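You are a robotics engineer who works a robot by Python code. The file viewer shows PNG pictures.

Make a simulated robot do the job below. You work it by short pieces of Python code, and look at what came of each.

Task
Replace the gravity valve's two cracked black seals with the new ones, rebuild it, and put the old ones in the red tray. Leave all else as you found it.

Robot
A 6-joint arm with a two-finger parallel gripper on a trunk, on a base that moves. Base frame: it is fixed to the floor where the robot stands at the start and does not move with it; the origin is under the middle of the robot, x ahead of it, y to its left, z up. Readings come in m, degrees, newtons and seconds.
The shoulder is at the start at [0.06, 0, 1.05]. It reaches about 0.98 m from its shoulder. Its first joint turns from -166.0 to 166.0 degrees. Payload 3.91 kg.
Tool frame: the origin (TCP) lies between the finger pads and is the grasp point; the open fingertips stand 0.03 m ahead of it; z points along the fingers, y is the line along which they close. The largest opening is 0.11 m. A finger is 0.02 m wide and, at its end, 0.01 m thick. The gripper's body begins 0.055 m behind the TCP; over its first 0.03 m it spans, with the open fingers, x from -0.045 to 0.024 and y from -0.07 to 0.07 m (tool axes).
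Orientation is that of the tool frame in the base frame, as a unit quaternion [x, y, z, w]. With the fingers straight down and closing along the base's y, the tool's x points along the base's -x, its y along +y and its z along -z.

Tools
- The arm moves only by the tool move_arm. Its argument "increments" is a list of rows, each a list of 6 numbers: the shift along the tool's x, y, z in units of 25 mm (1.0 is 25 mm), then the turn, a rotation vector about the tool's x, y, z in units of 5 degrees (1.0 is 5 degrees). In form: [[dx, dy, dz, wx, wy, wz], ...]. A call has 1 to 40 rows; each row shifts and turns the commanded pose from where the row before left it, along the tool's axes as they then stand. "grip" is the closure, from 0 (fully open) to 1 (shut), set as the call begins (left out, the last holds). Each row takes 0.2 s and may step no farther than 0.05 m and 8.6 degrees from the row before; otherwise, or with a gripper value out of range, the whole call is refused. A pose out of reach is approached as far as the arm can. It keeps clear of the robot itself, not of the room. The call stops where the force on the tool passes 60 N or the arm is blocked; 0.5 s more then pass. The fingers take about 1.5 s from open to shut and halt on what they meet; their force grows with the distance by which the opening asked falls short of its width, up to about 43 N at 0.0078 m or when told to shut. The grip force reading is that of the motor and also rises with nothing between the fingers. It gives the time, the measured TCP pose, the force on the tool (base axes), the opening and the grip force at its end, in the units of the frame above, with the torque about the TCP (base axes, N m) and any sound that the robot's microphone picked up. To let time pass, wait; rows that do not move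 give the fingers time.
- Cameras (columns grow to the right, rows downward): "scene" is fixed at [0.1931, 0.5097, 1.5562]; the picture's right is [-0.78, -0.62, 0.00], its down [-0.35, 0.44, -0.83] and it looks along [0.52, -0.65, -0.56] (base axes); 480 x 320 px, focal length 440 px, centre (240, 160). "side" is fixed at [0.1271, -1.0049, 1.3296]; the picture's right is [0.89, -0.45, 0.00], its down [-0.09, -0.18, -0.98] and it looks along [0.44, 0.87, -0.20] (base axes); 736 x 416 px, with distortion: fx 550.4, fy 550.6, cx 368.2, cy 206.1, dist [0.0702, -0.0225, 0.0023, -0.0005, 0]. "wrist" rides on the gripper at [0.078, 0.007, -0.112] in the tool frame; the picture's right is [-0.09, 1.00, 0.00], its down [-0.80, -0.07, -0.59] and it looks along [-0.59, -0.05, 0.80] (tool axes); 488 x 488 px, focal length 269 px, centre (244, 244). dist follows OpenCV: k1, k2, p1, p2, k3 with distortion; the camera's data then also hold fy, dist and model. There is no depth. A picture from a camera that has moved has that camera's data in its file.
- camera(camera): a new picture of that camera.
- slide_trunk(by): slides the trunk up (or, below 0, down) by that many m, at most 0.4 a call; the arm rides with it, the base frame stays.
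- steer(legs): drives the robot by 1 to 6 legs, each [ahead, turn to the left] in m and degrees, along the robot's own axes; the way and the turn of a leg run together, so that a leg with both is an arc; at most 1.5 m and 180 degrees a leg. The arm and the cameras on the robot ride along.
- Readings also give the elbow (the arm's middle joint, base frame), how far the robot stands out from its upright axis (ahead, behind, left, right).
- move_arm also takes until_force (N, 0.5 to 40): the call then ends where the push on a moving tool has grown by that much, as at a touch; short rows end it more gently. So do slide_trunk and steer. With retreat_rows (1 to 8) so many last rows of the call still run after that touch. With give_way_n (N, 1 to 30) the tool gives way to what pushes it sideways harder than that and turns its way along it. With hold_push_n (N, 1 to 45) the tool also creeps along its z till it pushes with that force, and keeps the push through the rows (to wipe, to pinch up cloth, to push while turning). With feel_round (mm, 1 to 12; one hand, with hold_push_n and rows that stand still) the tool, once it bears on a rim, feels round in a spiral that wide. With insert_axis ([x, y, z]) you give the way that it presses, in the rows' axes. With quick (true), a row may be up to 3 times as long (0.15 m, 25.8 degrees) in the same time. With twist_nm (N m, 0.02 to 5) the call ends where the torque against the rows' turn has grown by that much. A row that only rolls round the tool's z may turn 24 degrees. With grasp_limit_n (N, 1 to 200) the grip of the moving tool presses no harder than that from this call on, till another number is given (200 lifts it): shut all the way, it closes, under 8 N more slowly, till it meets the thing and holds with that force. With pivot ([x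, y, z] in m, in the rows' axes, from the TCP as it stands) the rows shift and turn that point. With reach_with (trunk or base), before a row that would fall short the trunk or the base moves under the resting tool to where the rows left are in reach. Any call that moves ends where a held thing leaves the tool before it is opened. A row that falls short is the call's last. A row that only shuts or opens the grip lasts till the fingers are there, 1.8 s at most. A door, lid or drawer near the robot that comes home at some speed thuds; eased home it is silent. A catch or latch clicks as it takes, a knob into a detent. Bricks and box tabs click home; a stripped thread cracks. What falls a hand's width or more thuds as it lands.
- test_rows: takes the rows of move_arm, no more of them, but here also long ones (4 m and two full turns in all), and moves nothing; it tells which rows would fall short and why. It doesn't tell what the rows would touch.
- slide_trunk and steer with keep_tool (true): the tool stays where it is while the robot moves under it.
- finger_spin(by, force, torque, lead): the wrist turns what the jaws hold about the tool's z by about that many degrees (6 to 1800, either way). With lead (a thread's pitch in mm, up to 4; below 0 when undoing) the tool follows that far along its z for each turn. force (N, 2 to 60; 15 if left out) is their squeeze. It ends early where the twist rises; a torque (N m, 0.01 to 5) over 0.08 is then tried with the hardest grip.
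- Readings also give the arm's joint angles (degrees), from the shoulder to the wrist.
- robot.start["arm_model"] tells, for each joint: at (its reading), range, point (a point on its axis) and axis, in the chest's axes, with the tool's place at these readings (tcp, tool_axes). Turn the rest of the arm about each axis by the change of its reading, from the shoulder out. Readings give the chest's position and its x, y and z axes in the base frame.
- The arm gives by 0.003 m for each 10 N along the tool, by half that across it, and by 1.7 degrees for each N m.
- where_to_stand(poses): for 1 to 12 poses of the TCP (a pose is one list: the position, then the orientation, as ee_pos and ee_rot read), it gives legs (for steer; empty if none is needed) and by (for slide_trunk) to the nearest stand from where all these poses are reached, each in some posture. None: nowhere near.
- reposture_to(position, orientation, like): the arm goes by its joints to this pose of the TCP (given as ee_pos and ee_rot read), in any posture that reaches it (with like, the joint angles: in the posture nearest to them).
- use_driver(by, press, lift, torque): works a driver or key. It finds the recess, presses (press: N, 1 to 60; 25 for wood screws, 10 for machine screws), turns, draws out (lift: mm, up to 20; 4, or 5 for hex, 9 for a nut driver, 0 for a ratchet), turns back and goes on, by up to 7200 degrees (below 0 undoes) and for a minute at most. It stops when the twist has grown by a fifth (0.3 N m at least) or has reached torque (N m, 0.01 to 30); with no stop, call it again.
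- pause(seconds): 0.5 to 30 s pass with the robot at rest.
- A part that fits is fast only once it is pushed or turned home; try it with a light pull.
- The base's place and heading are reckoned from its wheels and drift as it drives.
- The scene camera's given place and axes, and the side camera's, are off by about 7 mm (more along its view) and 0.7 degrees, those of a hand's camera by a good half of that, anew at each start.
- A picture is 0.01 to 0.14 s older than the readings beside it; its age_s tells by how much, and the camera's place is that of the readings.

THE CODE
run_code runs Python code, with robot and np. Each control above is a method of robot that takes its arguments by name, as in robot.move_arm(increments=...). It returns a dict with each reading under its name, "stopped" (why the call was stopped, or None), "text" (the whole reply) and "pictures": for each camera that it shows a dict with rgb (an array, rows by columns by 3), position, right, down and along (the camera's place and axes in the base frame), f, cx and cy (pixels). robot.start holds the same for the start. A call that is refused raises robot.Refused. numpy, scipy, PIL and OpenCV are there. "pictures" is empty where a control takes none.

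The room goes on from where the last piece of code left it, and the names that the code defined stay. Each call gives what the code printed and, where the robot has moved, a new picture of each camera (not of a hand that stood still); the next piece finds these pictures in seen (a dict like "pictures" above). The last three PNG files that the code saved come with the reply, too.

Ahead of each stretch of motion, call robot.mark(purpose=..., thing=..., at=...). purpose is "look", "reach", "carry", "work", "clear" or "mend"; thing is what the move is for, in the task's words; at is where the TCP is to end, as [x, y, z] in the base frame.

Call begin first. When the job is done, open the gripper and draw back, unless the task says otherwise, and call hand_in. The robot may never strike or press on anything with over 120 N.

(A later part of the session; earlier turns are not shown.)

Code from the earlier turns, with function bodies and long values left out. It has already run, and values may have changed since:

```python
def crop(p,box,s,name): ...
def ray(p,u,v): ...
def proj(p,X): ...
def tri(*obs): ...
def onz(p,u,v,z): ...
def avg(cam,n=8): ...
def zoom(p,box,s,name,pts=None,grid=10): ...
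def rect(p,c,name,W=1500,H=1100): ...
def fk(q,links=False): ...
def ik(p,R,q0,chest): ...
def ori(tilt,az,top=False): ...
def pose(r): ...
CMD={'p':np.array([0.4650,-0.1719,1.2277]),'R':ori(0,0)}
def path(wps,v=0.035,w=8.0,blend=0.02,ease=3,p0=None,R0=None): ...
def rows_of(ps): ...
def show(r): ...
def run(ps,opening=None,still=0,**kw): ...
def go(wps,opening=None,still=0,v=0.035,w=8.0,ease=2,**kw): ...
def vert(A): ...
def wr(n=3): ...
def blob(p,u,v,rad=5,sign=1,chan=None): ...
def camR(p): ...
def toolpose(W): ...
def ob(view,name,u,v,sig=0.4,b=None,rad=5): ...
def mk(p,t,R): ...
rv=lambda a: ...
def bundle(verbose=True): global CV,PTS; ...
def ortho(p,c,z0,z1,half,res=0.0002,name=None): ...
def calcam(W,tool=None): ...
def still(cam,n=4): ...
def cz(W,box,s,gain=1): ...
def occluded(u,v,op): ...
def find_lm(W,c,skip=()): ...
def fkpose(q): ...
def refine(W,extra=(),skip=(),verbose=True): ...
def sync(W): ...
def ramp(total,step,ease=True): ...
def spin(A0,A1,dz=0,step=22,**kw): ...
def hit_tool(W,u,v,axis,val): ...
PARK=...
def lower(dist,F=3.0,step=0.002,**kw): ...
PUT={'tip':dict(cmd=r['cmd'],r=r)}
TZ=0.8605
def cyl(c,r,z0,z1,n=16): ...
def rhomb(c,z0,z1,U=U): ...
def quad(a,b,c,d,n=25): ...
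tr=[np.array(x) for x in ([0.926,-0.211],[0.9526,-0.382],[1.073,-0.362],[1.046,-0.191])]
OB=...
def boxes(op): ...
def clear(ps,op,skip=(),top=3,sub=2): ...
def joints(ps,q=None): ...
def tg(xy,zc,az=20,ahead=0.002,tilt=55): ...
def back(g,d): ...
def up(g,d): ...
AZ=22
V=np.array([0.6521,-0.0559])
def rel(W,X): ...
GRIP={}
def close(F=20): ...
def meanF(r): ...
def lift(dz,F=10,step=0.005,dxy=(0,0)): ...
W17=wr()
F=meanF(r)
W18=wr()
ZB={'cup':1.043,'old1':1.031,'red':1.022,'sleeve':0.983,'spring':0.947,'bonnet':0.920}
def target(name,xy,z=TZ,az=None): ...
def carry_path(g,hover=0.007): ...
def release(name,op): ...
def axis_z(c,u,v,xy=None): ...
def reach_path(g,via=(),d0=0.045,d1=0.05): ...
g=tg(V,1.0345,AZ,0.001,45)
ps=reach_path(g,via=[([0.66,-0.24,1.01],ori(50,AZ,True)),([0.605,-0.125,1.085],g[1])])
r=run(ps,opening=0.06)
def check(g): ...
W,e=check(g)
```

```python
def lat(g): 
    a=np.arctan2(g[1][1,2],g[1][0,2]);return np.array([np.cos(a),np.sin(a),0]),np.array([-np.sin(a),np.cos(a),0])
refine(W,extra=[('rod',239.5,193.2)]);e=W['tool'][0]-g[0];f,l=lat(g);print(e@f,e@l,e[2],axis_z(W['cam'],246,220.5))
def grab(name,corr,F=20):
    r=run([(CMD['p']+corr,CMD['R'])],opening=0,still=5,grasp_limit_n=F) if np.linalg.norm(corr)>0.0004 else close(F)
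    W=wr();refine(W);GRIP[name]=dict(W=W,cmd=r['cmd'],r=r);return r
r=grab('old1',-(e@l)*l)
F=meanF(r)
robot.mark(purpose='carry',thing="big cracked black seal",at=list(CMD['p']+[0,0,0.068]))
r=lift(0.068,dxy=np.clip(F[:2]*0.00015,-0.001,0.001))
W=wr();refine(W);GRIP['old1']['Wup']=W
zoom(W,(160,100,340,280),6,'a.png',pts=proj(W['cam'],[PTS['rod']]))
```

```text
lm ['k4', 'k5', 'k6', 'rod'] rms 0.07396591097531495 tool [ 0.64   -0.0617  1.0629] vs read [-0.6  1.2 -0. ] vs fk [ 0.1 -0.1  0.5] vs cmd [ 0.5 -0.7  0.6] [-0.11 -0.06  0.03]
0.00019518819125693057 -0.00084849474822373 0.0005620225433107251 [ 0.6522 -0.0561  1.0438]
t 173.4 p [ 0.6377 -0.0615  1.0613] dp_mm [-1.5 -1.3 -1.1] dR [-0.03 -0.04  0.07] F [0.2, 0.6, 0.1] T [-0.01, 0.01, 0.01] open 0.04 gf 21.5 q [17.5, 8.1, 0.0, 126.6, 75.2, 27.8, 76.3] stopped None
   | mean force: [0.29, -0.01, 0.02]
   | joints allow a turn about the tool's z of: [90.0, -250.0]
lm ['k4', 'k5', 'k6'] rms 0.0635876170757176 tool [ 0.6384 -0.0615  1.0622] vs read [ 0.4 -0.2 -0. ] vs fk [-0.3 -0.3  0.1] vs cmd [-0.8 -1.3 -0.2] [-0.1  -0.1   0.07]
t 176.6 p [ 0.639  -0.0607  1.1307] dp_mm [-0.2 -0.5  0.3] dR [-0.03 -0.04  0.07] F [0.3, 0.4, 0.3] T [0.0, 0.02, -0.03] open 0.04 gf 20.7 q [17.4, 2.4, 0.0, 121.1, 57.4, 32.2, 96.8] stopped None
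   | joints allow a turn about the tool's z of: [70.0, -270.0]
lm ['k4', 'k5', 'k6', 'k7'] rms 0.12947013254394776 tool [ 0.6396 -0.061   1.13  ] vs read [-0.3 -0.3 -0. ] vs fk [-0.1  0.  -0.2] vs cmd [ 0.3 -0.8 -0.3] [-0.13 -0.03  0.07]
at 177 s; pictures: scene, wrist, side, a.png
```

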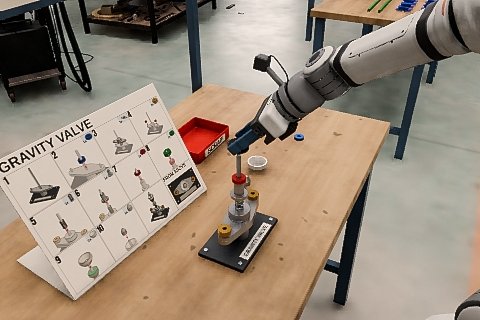

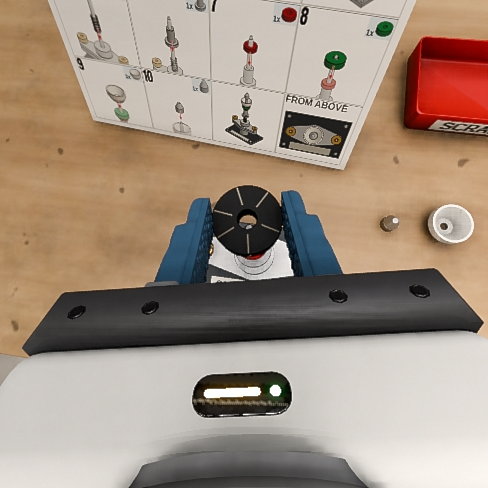

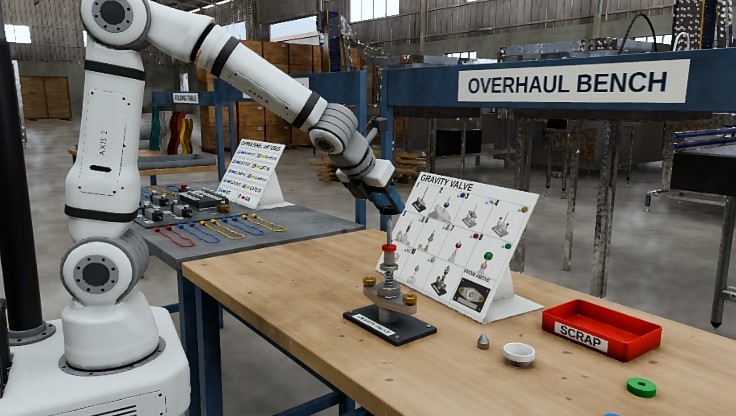

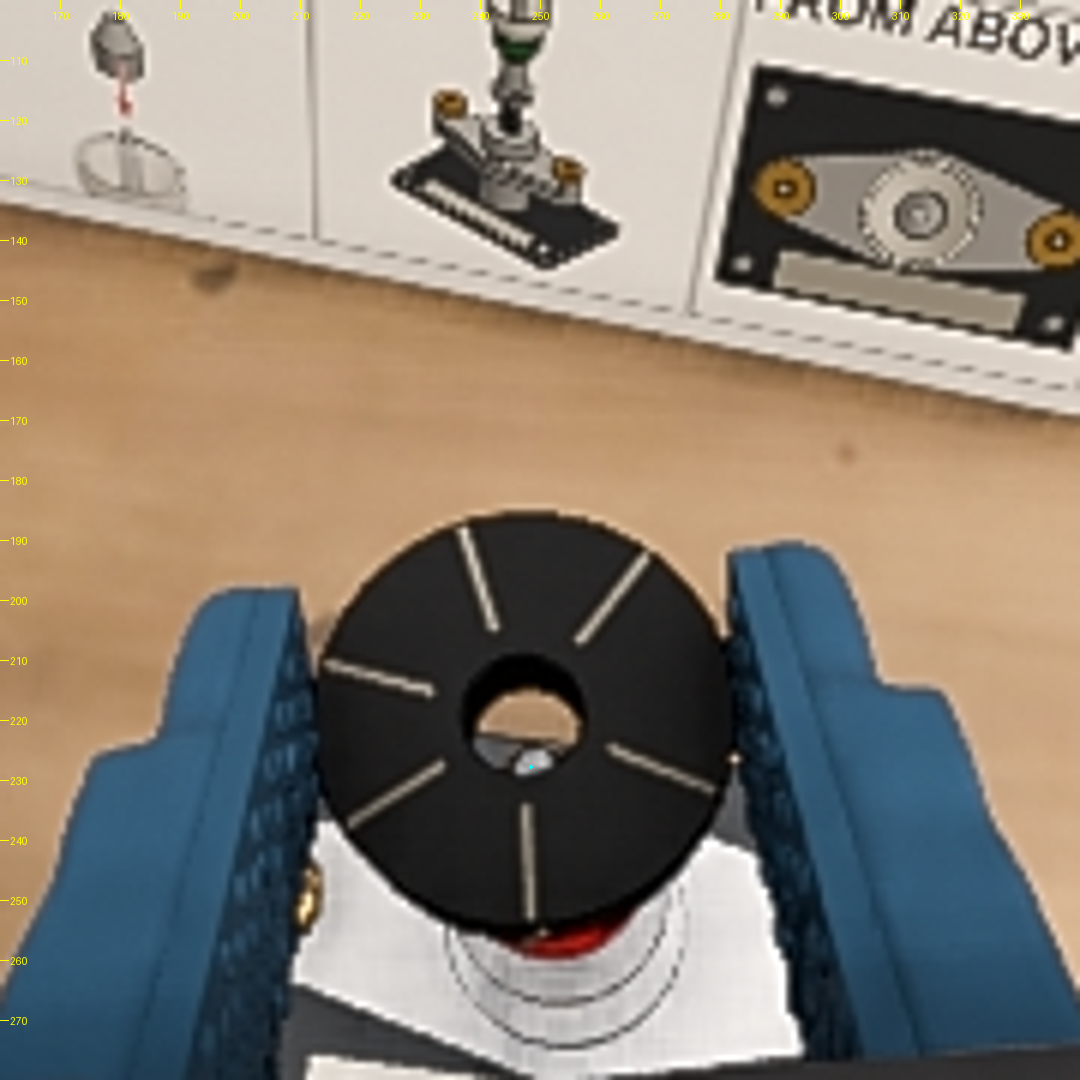

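```python
del OB['old1']
print([onz(W['cam'],*uv,0.8995) for uv in ((421,37),(410,66))])
g=tg([0.997,-0.262],TZ+0.006,6,0.001,45)
p=CMD['p'].copy()
ps=path([(p+[0.008,-0.028,0.004],None,0.025),([0.74,-0.20,1.09],None),([0.93,-0.262,0.99],g[1]),(g[0]+[-0.008,0,0.045],g[1])],v=0.042,ease=3)
clear(ps,0.042);joints(ps)
ps2=path([g],p0=ps[-1][0],R0=ps[-1][1]);clear(ps+ps2,0.055);joints(ps2)
robot.mark(purpose='carry',thing="big cracked black seal",at=list(g[0]))
r=run(ps)
W=wr();refine(W)
zoom(W,(0,0,488,300),3,'a.png',grid=20,pts=proj(W['cam'],[[*t,0.8995] for t in tr]+[[0.997,-0.262,TZ]]))
ortho(still('side'),V,0.87,1.10,0.06,name='b.png')
```

```text
[array([ 1.0458, -0.1895,  0.8995]), array([ 0.9938, -0.1852,  0.8995])]
clear [('rod', np.float64(7.6), 'ftip-1', 2), ('tray', np.float64(30.8), 'ftip-1', 14), ('table_f', np.float64(50.6), 'ftip1', 14), ('red', np.float64(65.2), 'ftip-1', 3), ('table', np.float64(69.7), 'fing1', 14)] rows 15
q min [18.  3.  0. 41. 35. 32. 91.] max [ 27.  67.   0. 121.  58.  39. 129.] end [ 22.  67.   0.  41.  35.  35. 129.] maxstep 9.0 err 0.0
clear [('table_f', np.float64(5.6), 'ftip1', 19), ('rod', np.float64(6.0), 'ftip-1', 2), ('tray', np.float64(13.6), 'fing-1', 19), ('table', np.float64(24.7), 'fing1', 19), ('red', np.float64(64.0), 'ftip-1', 3)] rows 20
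q min [ 22.  68.   0.  37.  35.  34. 128.] max [ 22.  73.   0.  41.  36.  35. 129.] end [ 22.  73.   0.  37.  36.  34. 128.] maxstep 2.0 err 0.0
t 180.1 p [ 0.9762 -0.2629  0.9375] dp_mm [ 0.7  0.5 -1.9] dR [-0.21  0.23 -0.12] F [-0.5, 0.1, -0.4] T [0.01, -0.02, -0.01] open 0.04 gf 21.0 q [21.8, 67.8, 0.0, 40.9, 34.8, 34.9, 129.7] stopped None
   | joints allow a turn about the tool's z of: [40.0, -300.0]
lm [] rms None tool [ 0.9763 -0.2641  0.9383] vs read [0. 0. 0.] vs fk [-0.3 -0.8  0.3] vs cmd [ 0.8 -0.7 -1.1] [-0.21  0.12 -0.15]
at 180 s; pictures: scene, wrist, side, a.png, b.png
```

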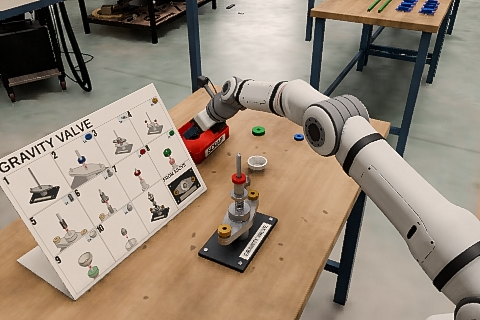

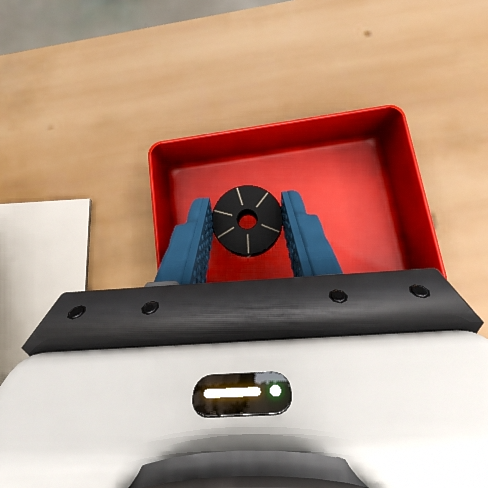

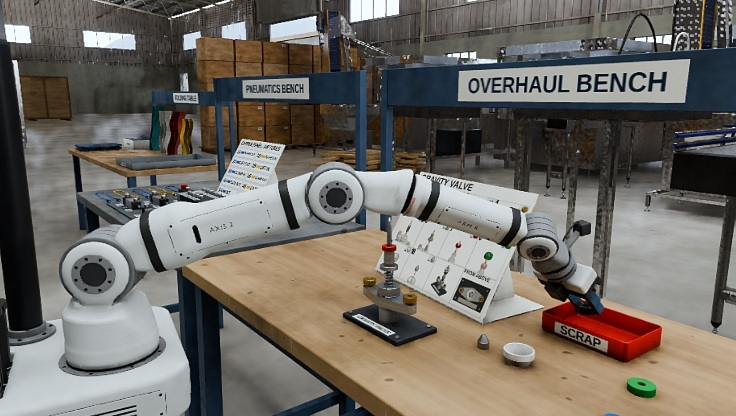

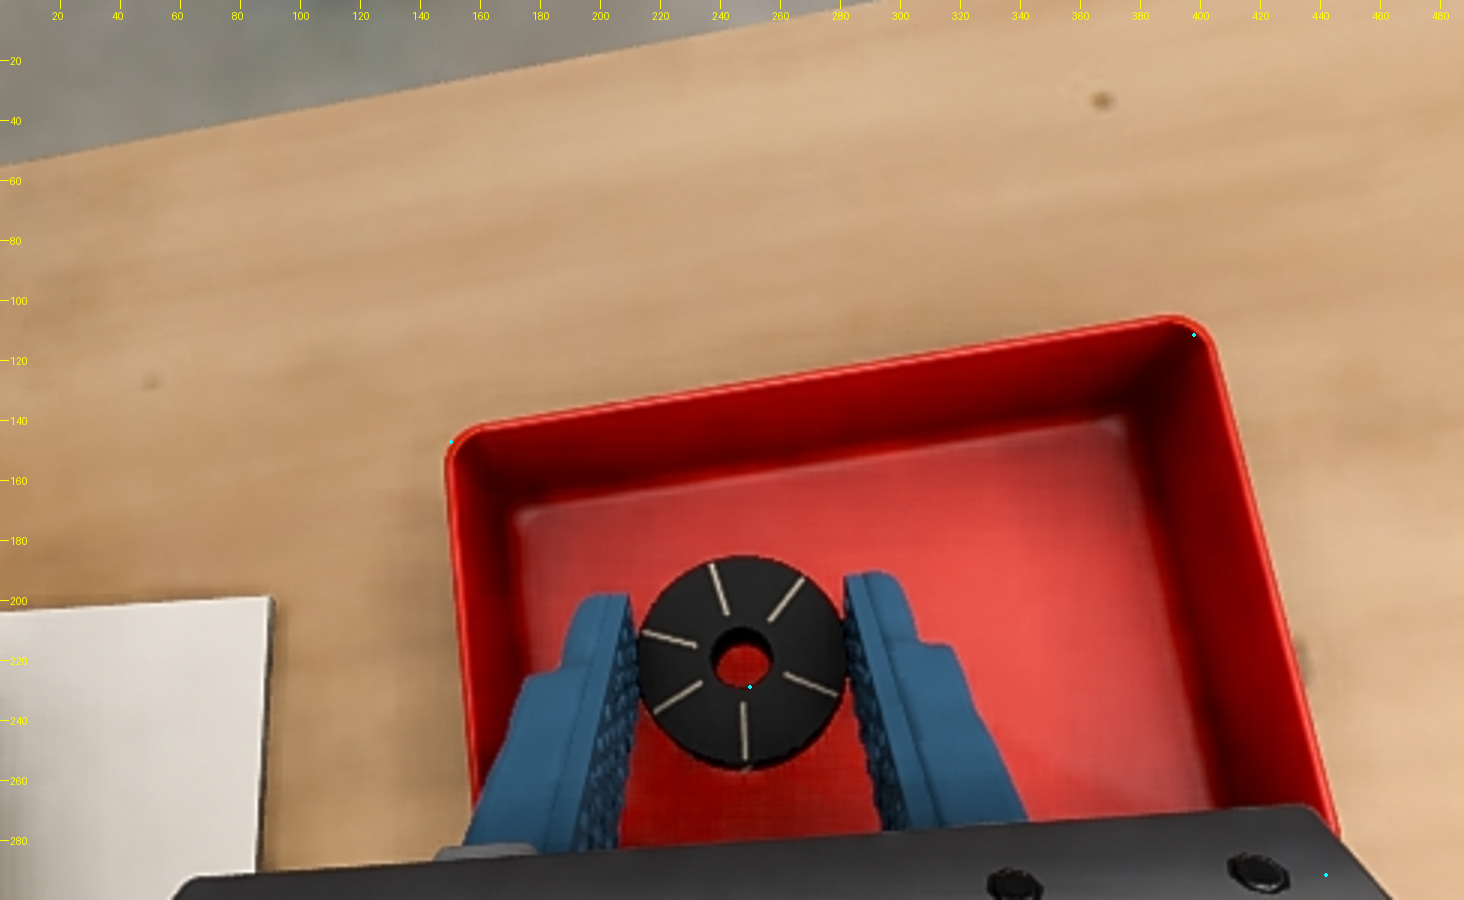

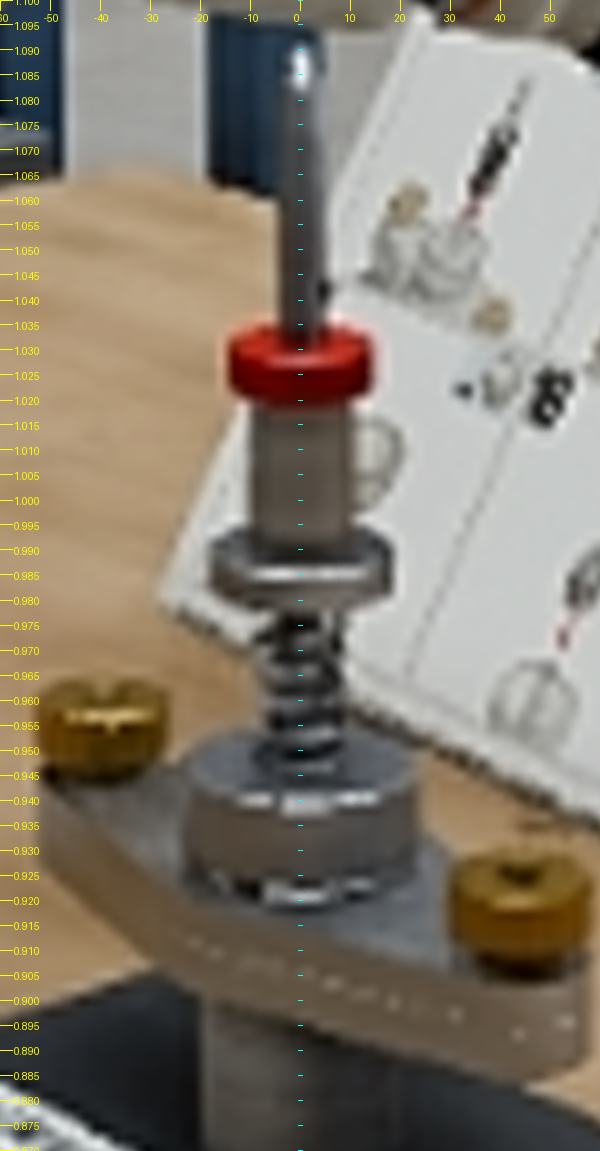

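```python
r=go([(g[0]+[0,0,0.006],g[1])],v=0.02)
r=lower(0.012)
r=run([],opening=0.052,still=1)
W=wr()
ZB.update(red=1.0232,sleeve=0.984,spring=0.9475)
```

```text
t 181.3 p [ 0.9818 -0.2641  0.9001] dp_mm [-1.7 -0.7 -0.3] dR [-0.15  0.24  0.03] F [-0.4, -0.4, -0.8] T [0.01, -0.01, -0.03] open 0.04 gf 21.4 q [21.7, 72.0, 0.0, 38.3, 36.0, 33.5, 128.3] stopped None
   | joints allow a turn about the tool's z of: [40.0, -300.0]
t 182.9 p [ 0.982  -0.2632  0.8941] dp_mm [-1.5  0.2  5.7] dR [-0.24  0.02 -0.02] F [-0.5, 0.1, 1.2] T [0.01, -0.02, 0.0] open 0.04 gf 20.9 q [21.6, 72.5, 0.0, 38.2, 36.4, 33.2, 127.9] stopped stopped in row 6: the force on the tool changed by as much as was asked; the commanded pose now lies on the row's line, as far along as the tool got
   | joints allow a turn about the tool's z of: [40.0, -300.0]
   | stopped in row 6: the force on the tool changed by as much as was asked; the commanded pose now lies on the row's line, as far along as the tool got
   touch z 0.8938
t 183.6 p [ 0.9823 -0.2631  0.8936] dp_mm [-1.2  0.3 -0.2] dR [-0.31  0.02 -0.17] F [-0.6, 0.4, 0.4] T [0.03, -0.02, 0.0] open 0.0523 gf 0.1 q [21.6, 72.6, 0.0, 38.1, 36.4, 33.2, 128.0] stopped None
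   | mean force: [0.05, 0.32, 0.33]
   | joints allow a turn about the tool's z of: [40.0, -300.0]
at 184 s; pictures: scene, wrist, side
```

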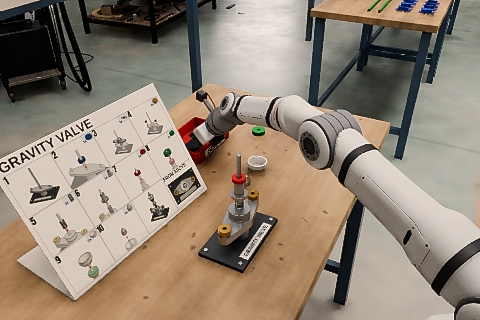

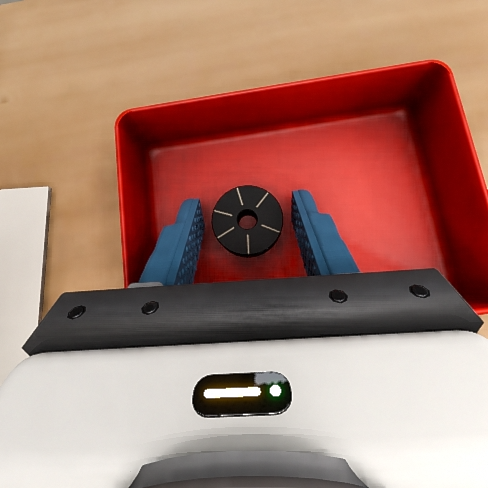

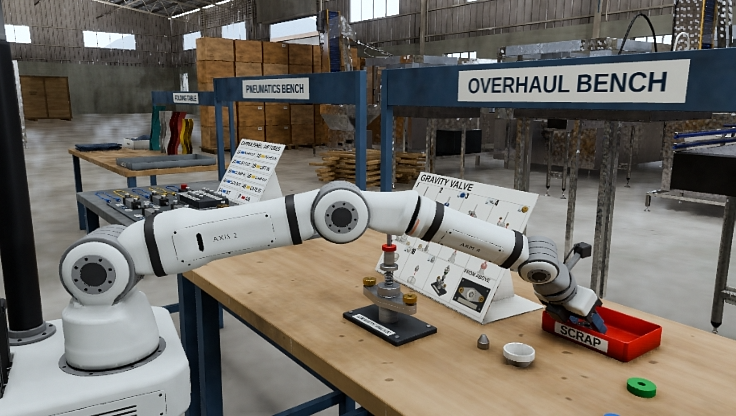

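```python
g=tg(V,1.0250,AZ,0.000,45)
p=CMD['p'].copy()
ps=path([(p+[-0.012,0,0.055],None,0.02),([0.88,-0.255,1.02],None),([0.66,-0.175,1.09],g[1]),([0.607,-0.10,1.09],g[1]),back(g,0.035),(g[0],g[1],0.02)],v=0.042,ease=3)
clear(ps,0.046,top=4);joints(ps)
robot.mark(purpose='reach',thing="valve's red ring",at=list(g[0]))
r=run(ps,opening=0.046)
def rodpx(W,rad=None):
    c=W['cam'];u,v=proj(c,PTS['rod'])[0];d=(PTS['rod']-c['position'])@c['along'];rr=0.0021*269/d
    g_=W['rgb'].astype(float).min(2);best=None
    ys,xs=np.mgrid[int(v)-14:int(v)+15,int(u)-14:int(u)+15];a=g_[ys,xs]
    for du in np.arange(-5,5.01,0.2):
        for dv in np.arange(-5,5.01,0.2):
            dd=np.hypot(xs+.5-u-du,ys+.5-v-dv);wi=np.clip(rr-dd+0.5,0,1);wo=np.clip(rr+1.6-dd+0.5,0,1)-wi
            s=(a*wi).sum()/wi.sum()-(a*wo).sum()/wo.sum()
            if best is None or s>best[0]: best=(s,u+du,v+dv)
    return best
def check(g,rod=True):
    W=wr();refine(W,verbose=not rod)
    if rod:
        s,u,v=rodpx(W);print('rod px',round(u,1),round(v,1),'score',round(s),'pred',proj(W['cam'],PTS['rod'])[0].round(1))
        refine(W,extra=[('rod',u,v)] if s>25 else [])
    e=W['tool'][0]-g[0];f,l=lat(g)
    print('err fwd,left,up mm',np.round([e@f*1000,e@l*1000,e[2]*1000],1));return W,e
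W,e=check(g)
zoom(W,(160,100,340,280),6,'a.png',pts=proj(W['cam'],[PTS['rod'],[*V,1.0315]]))
```

```text
clear [('table_f', np.float64(6.7), 'ftip1', 0), ('red', np.float64(8.9), 'ftip-1', 19), ('rod', np.float64(9.8), 'ftip-1', 16), ('sleeve', np.float64(12.6), 'ftip-1', 19), ('tray', np.float64(17.5), 'back', 0), ('table', np.float64(25.8), 'fing1', 0)] rows 20
q min [17.  5.  0. 38. 36. 27. 73.] max [ 29.  72.   0. 128.  78.  38. 128.] end [ 17.   9.   0. 127.  78.  27.  73.] maxstep 9.0 err 0.0
t 188.1 p [ 0.6385 -0.0632  1.0544] dp_mm [-0.1 -1.8  1.5] dR [0.14 0.21 0.17] F [-0.6, -0.4, -0.9] T [0.0, 0.02, -0.04] open 0.0465 gf 0.1 q [17.8, 9.1, 0.0, 127.0, 77.2, 27.8, 73.7] stopped None
   | joints allow a turn about the tool's z of: [100.0, -240.0]
rod px 234.9 180.8 score 104 pred [232.9 180.4]
lm ['k4', 'k5', 'k6', 'rod'] rms 0.10584387015293197 tool [ 0.6385 -0.0632  1.054 ] vs read [-0.1  0.6 -0.2] vs fk [ 0.1 -0.2  1.1] vs cmd [-0.1 -1.9  1.2] [0.02 0.2  0.11]
err fwd,left,up mm [-0.8 -1.7  1.2]
at 188 s; pictures: scene, wrist, side, a.png
```

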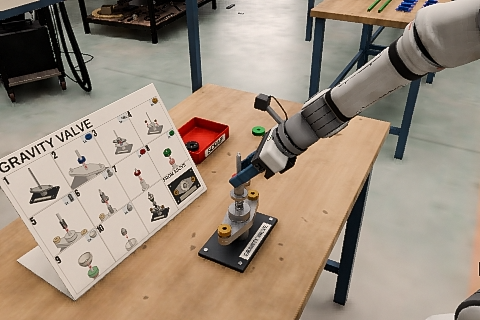

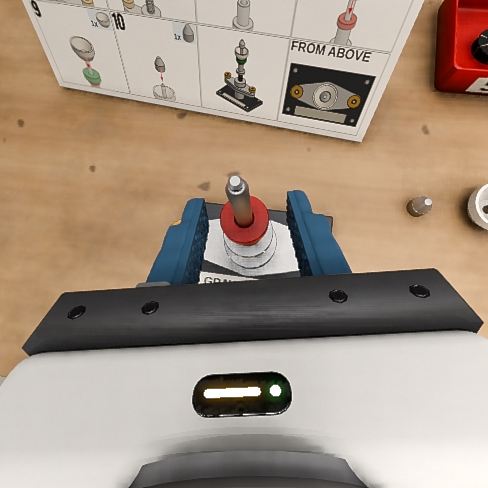

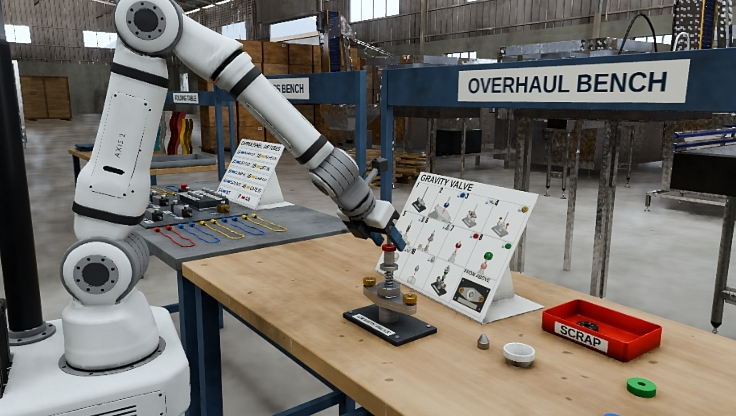

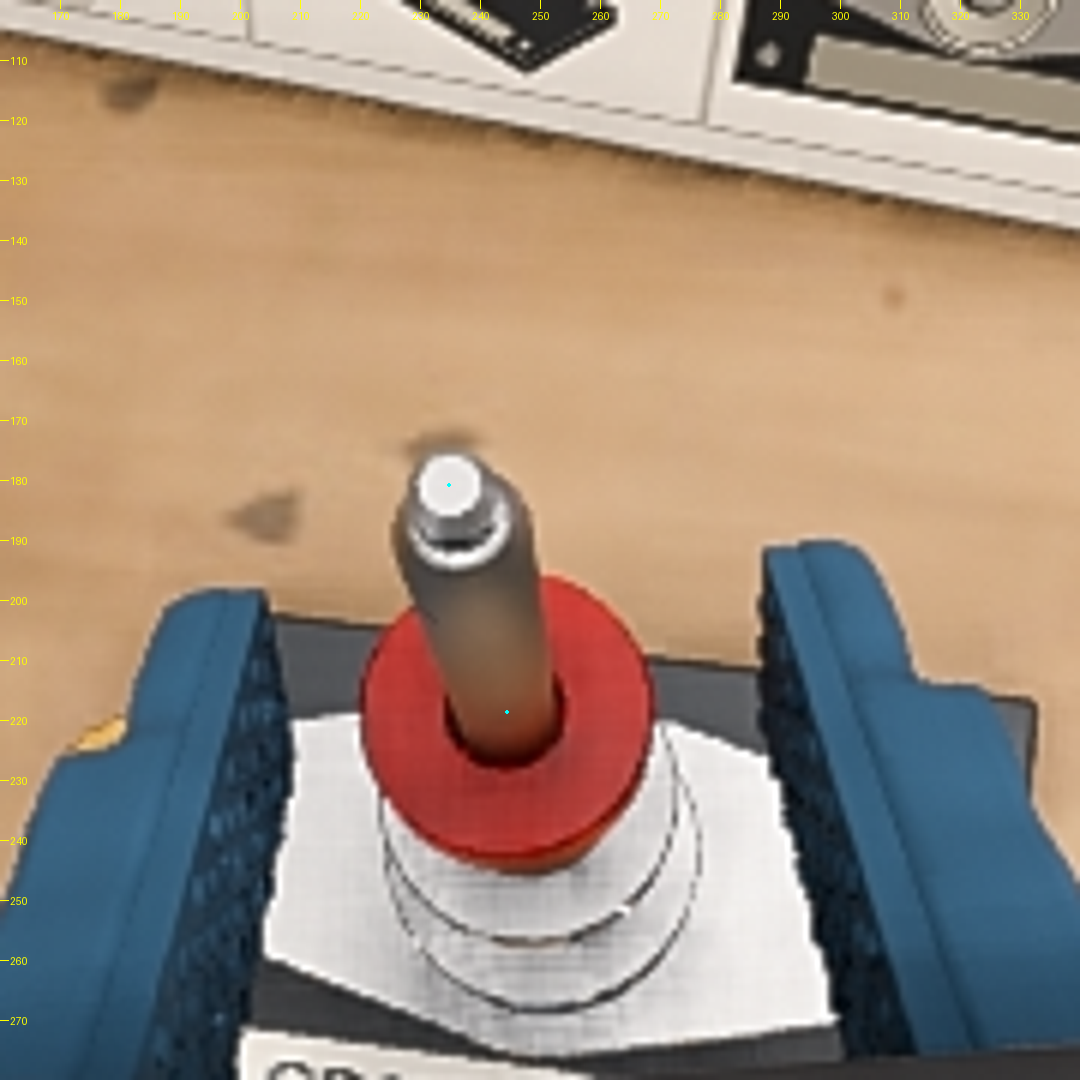

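```python
def rebase(W,k=0.5):
    CMD['p']=CMD['p']+k*(W['tool'][0]-CMD['p'])
rebase(W,0.5)
def grab(name,corr,F=20,rod=True):
    r=run([(CMD['p']+corr,CMD['R'])],opening=0,still=4,grasp_limit_n=F) if np.linalg.norm(corr)>0.0005 else close(F)
    W,e=check(g,rod);GRIP[name]=dict(W=W,cmd=r['cmd'],r=r);return r
r=grab('red',-e*0.9)
F=meanF(r)
robot.mark(purpose='carry',thing="valve's red ring",at=list(CMD['p']+[0,0,0.076]))
r=lift(0.076,dxy=np.clip(F[:2]*0.00015,-0.001,0.001))
W=wr();refine(W);GRIP['red']['Wup']=W
zoom(W,(160,130,340,280),6,'a.png',pts=proj(W['cam'],[PTS['rod']]))
```

```text
t 189.6 p [ 0.6389 -0.0613  1.0532] dp_mm [ 0.3 -0.7  0.8] dR [0.14 0.21 0.17] F [1.6, -0.7, 0.7] T [0.04, -0.02, 0.02] open 0.0287 gf 16.1 q [17.6, 9.2, 0.0, 127.0, 77.4, 27.6, 73.7] stopped None
   | mean force: [-0.21, 0.29, 0.15]
   | joints allow a turn about the tool's z of: [100.0, -240.0]
rod px 238.6 183.6 score 97 pred [237.6 182.8]
lm ['sBR', 'k4', 'k5', 'k6', 'rod'] rms 0.0808597956960173 tool [ 0.6394 -0.0614  1.0533] vs read [-0.1  0.4 -0.5] vs fk [0.3 0.6 1.2] vs cmd [ 0.7 -0.7  1. ] [0.01 0.22 0.13]
err fwd,left,up mm [ 0.7 -0.3  0.5]
t 193.2 p [ 0.6373 -0.0609  1.1296] dp_mm [-1.3 -0.3  1.2] dR [0.14 0.21 0.17] F [0.6, -0.1, 0.2] T [0.01, 0.04, -0.03] open 0.0284 gf 16.8 q [17.7, 2.3, 0.0, 121.2, 57.2, 32.7, 96.9] stopped None
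   | joints allow a turn about the tool's z of: [70.0, -270.0]
lm ['k4', 'k5', 'k6', 'k7'] rms 0.0627907613411537 tool [ 0.6377 -0.0621  1.1299] vs read [-0.4 -0.4 -0. ] vs fk [ 0.1 -0.1  0.1] vs cmd [-0.9 -1.5  1.6] [0.05 0.19 0.14]
at 193 s; pictures: scene, wrist, side, a.png
```

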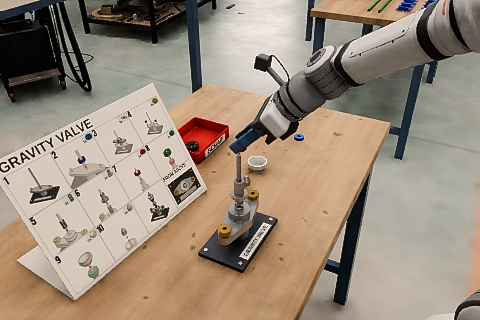

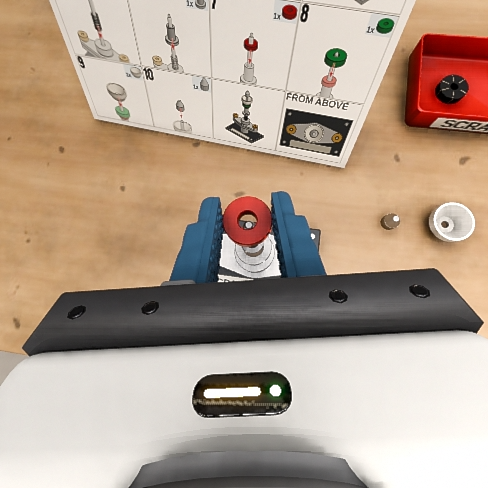

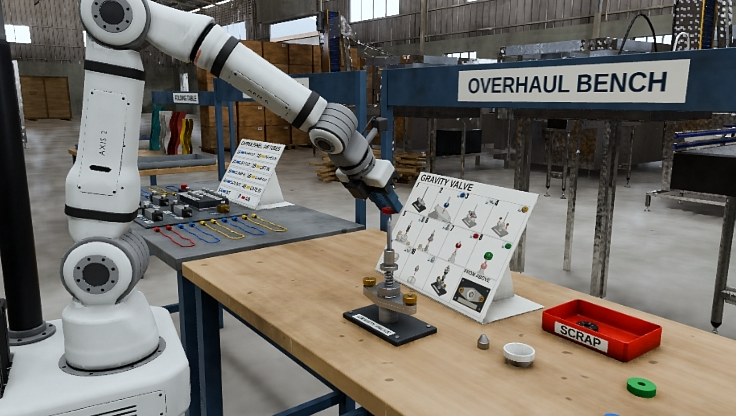

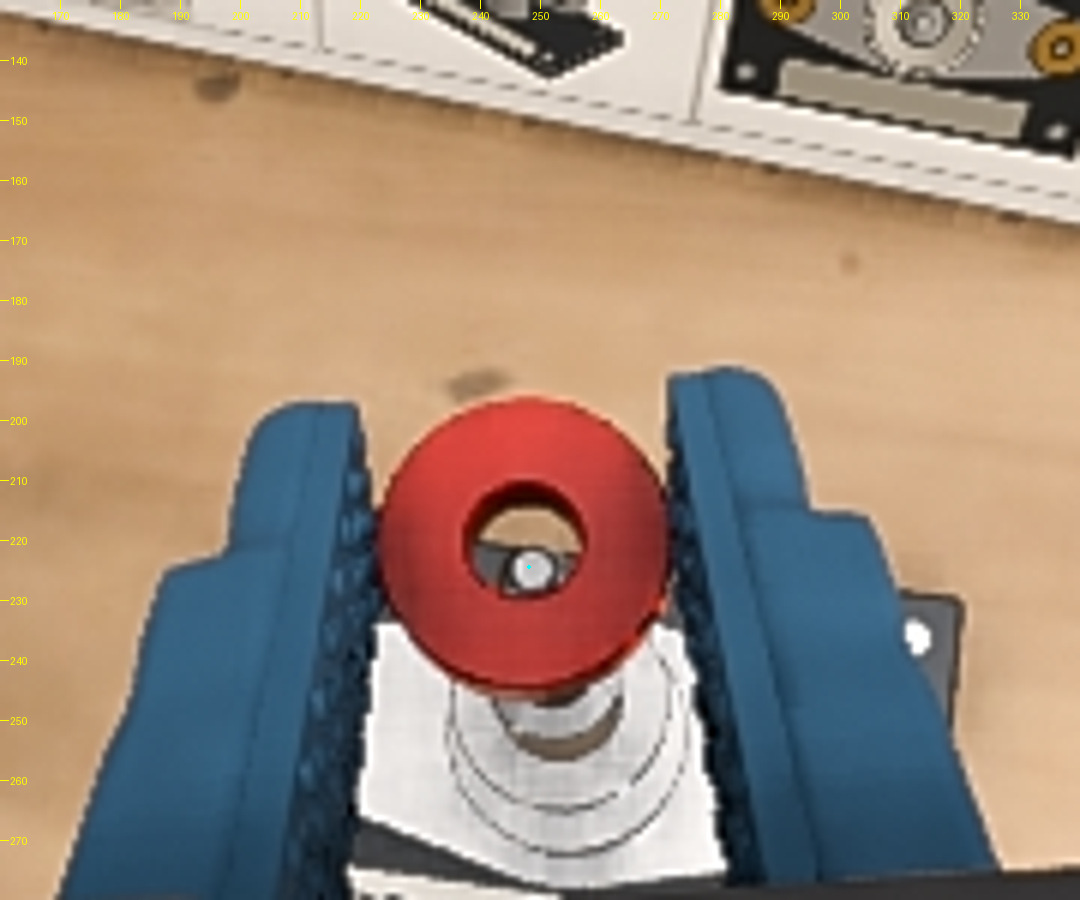

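```python
del OB['red']
g=target('red',PARK['red']);ps=carry_path(g);clear(ps,0.03,top=4);joints(ps)
robot.mark(purpose='carry',thing="valve's red ring",at=list(g[0]))
r=run(ps)
W=release('red',0.042);print(g[0])
OB['red']=cyl(PARK['red'],0.0145,TZ,TZ+0.009)
g=tg(V,0.9945,AZ,0.004,45)
ps=reach_path(g,via=[([0.615,-0.20,1.0],None),([0.60,-0.10,1.065],None)],d1=0.04);clear(ps,0.04,top=5);joints(ps)
```

```text
clear [('rod', np.float64(7.5), 'ftip-1', 2), ('table_f', np.float64(8.9), 'ftip1', 12), ('table', np.float64(27.9), 'fing1', 12), ('tip', np.float64(44.6), 'ftip1', 11), ('nR', np.float64(51.9), 'ftip-1', 7), ('bonnet', np.float64(55.6), 'ftip-1', 8)] rows 13
q min [ 18.   3.   0. 112.  57.  33.  45.] max [ 35.  38.   0. 121.  88.  39.  96.] end [ 35.  38.   0. 112.  88.  36.  45.] maxstep 8.0 err 0.0
t 196.3 p [ 0.6781 -0.2288  0.8994] dp_mm [0.8 1.7 1.8] dR [-0.11  0.05 -0.07] F [0.2, 0.1, 0.1] T [-0.03, 0.05, 0.02] open 0.0284 gf 16.8 q [34.9, 37.5, 0.0, 112.0, 87.8, 36.2, 45.6] stopped None
   | joints allow a turn about the tool's z of: [120.0, -220.0]
t 198.1 p [ 0.6769 -0.2307  0.889 ] dp_mm [-0.4 -0.2  5.4] dR [-0.11  0.05 -0.07] F [-0.2, 1.4, 0.8] T [-0.01, -0.02, -0.02] open 0.0284 gf 16.9 q [35.1, 38.7, 0.0, 112.0, 89.2, 36.3, 43.5] stopped stopped in row 7: the force on the tool changed by as much as was asked; the commanded pose now lies on the row's line, as far along as the tool got
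   | joints allow a turn about the tool's z of: [130.0, -210.0]
   | stopped in row 7: the force on the tool changed by as much as was asked; the commanded pose now lies on the row's line, as far along as the tool got
   touch z 0.8891
lm ['sBR'] rms 0.06470196484727125 tool [ 0.6769 -0.23    0.8896] vs read [-0.   1.1  0.6] vs fk [-0.5  0.6  0.5] vs cmd [-0.4  0.4  0.5] [-0.08  0.01 -0.13]
t 198.7 p [ 0.6763 -0.2311  0.8883] dp_mm [-1.  -0.6 -0.8] dR [-0.17  0.04 -0.22] F [0.0, -0.3, 0.1] T [-0.01, -0.02, -0.01] open 0.0425 gf 0.0 q [35.2, 38.7, 0.0, 112.1, 89.2, 36.4, 43.5] stopped None
   | mean force: [0.22, 0.12, 0.02]
   | joints allow a turn about the tool's z of: [130.0, -210.0]
lm ['sBR'] rms 0.07118724164967265 tool [ 0.676  -0.2307  0.8894] vs read [-0.4  0.9  0.3] vs fk [-0.4  0.2  0.5] vs cmd [-1.2 -0.2  0.3] [-0.09 -0.05 -0.22]
[ 0.6773 -0.2305  0.8906]
clear [('table_f', np.float64(1.7), 'ftip1', 0), ('red', np.float64(5.2), 'ftip-1', 0), ('sleeve', np.float64(5.6), 'ftip1', 13), ('rod', np.float64(12.4), 'ftip-1', 10), ('spring', np.float64(15.9), 'ftip-1', 13), ('table', np.float64(20.8), 'fing1', 0), ('tip', np.float64(45.6), 'ftip1', 0)] rows 14
q min [ 17.   7.   0. 112.  76.  26.  44.] max [ 38.  38.   0. 130.  88.  38.  70.] end [ 17.  13.   0. 128.  88.  26.  62.] maxstep 5.0 err 0.0
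at 199 s; pictures: scene, wrist, side
```

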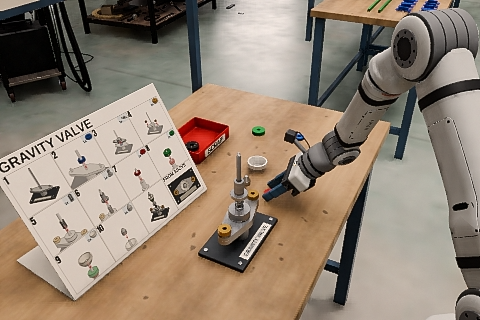

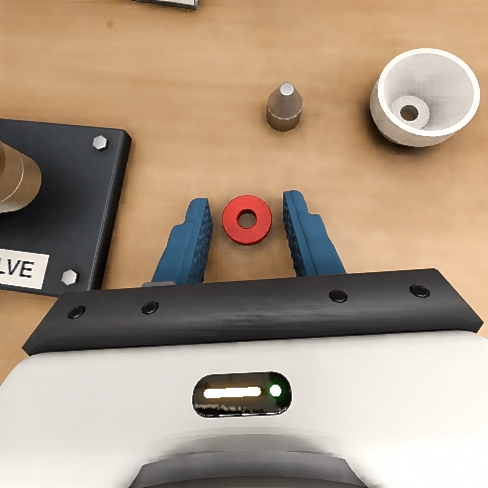

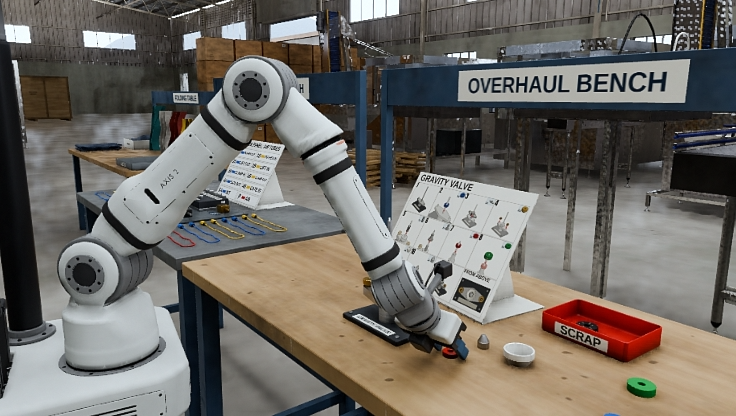

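```python
robot.mark(purpose='reach',thing="valve's sleeve",at=list(g[0]))
r=run(ps,opening=0.042)
W,e=check(g)
zoom(W,(160,100,340,280),6,'a.png',pts=proj(W['cam'],[PTS['rod'],[*V,1.0232]]))
```

```text
t 201.9 p [ 0.643  -0.0583  1.0223] dp_mm [ 0.7  1.6 -0.1] dR [-0.11  0.05 -0.07] F [-0.7, 0.3, 0.8] T [0.01, 0.02, 0.0] open 0.0425 gf 0.0 q [16.9, 12.6, 0.0, 128.5, 88.2, 26.2, 62.3] stopped None
   | joints allow a turn about the tool's z of: [110.0, -230.0]
rod px 234.6 153.7 score 80 pred [233.2 151.9]
lm ['sBR', 'k4', 'k6', 'rod'] rms 0.08373077145834246 tool [ 0.6427 -0.0589  1.0226] vs read [-0.1  0.1  0.4] vs fk [ 0.   0.2 -0. ] vs cmd [0.4 1.  0.3] [-0.22  0.01 -0.17]
err fwd,left,up mm [0.7 0.7 0.3]
at 202 s; pictures: scene, wrist, side, a.png
```

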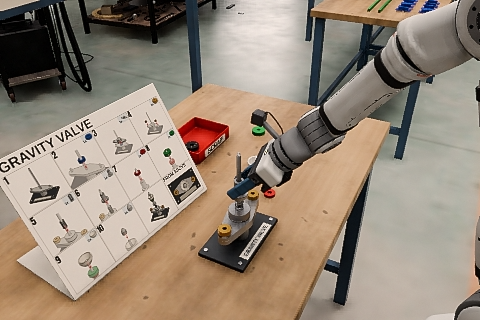

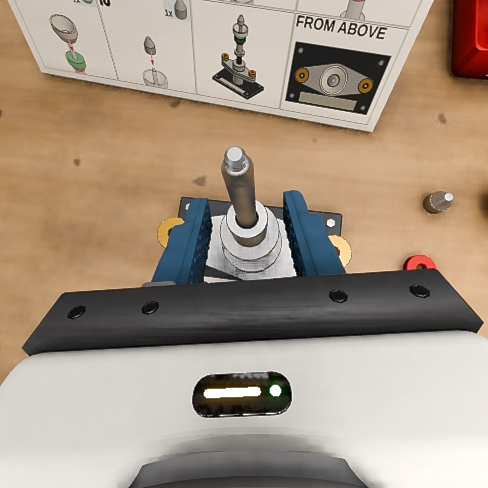

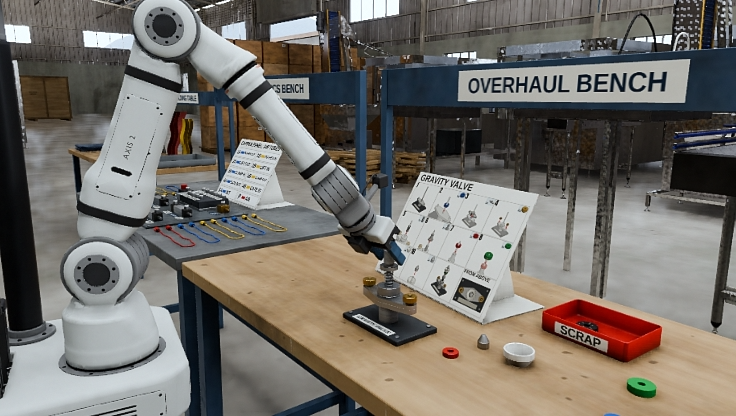

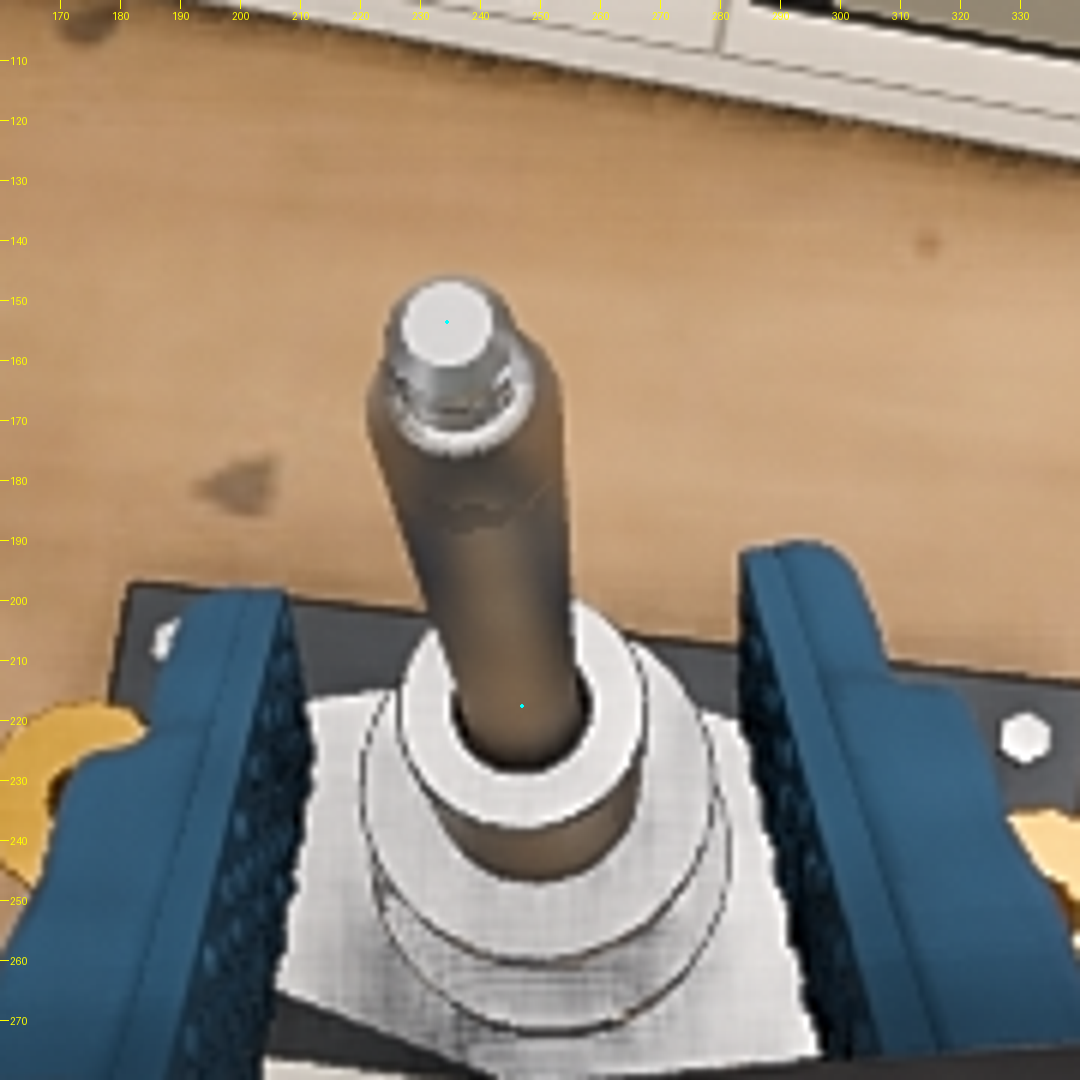

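```python
rebase(W,0.5);f,l=lat(g)
r=grab('sleeve',-(e@l)*l*0.8,F=25)
F=meanF(r)
robot.mark(purpose='carry',thing="valve's sleeve",at=list(CMD['p']+[0,0,0.116]))
r=lift(0.116,dxy=np.clip(F[:2]*0.00015,-0.001,0.001))
W=wr();refine(W);GRIP['sleeve']['Wup']=W
zoom(W,(160,130,340,280),6,'a.png',pts=proj(W['cam'],[PTS['rod']]))
ortho(still('side'),V,0.91,1.15,0.05,name='b.png')
```

```text
t 203.8 p [ 0.6421 -0.0593  1.0229] dp_mm [-0.6  0.6  0.4] dR [-0.11  0.05 -0.07] F [0.5, -0.3, 0.0] T [0.0, -0.01, 0.0] open 0.0212 gf 21.3 q [17.0, 12.5, 0.0, 128.6, 87.9, 26.3, 62.5] stopped None
   | mean force: [0.34, -0.19, 0.4]
   | joints allow a turn about the tool's z of: [110.0, -230.0]
rod px 234.8 152.5 score 87 pred [233.4 151.9]
lm ['sBL', 'sBR', 'k4', 'k6', 'rod'] rms 0.06665155108666956 tool [ 0.6419 -0.0592  1.0236] vs read [-0.   0.4  0.7] vs fk [0.3 0.1 1. ] vs cmd [-0.8  0.7  1.1] [-0.22  0.01 -0.19]
err fwd,left,up mm [-0.1  0.8  1.3]
t 209.0 p [ 0.6403 -0.0621  1.1376] dp_mm [-2.5 -2.1 -0.9] dR [-0.11  0.05 -0.07] F [-0.1, -0.2, -1.4] T [-0.01, 0.03, 0.01] open 0.0212 gf 21.4 q [17.3, 2.1, 0.0, 120.1, 55.4, 32.8, 99.3] stopped None
   | joints allow a turn about the tool's z of: [70.0, -270.0]
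lm ['k4', 'k5', 'k6', 'k7'] rms 0.08148602955858185 tool [ 0.6411 -0.0618  1.1383] vs read [ 0.2 -0.1 -0.1] vs fk [-0.2 -0.5  0.7] vs cmd [-1.7 -1.8 -0.2] [-0.15 -0.   -0.17]
at 209 s; pictures: scene, wrist, side, a.png, b.png
```

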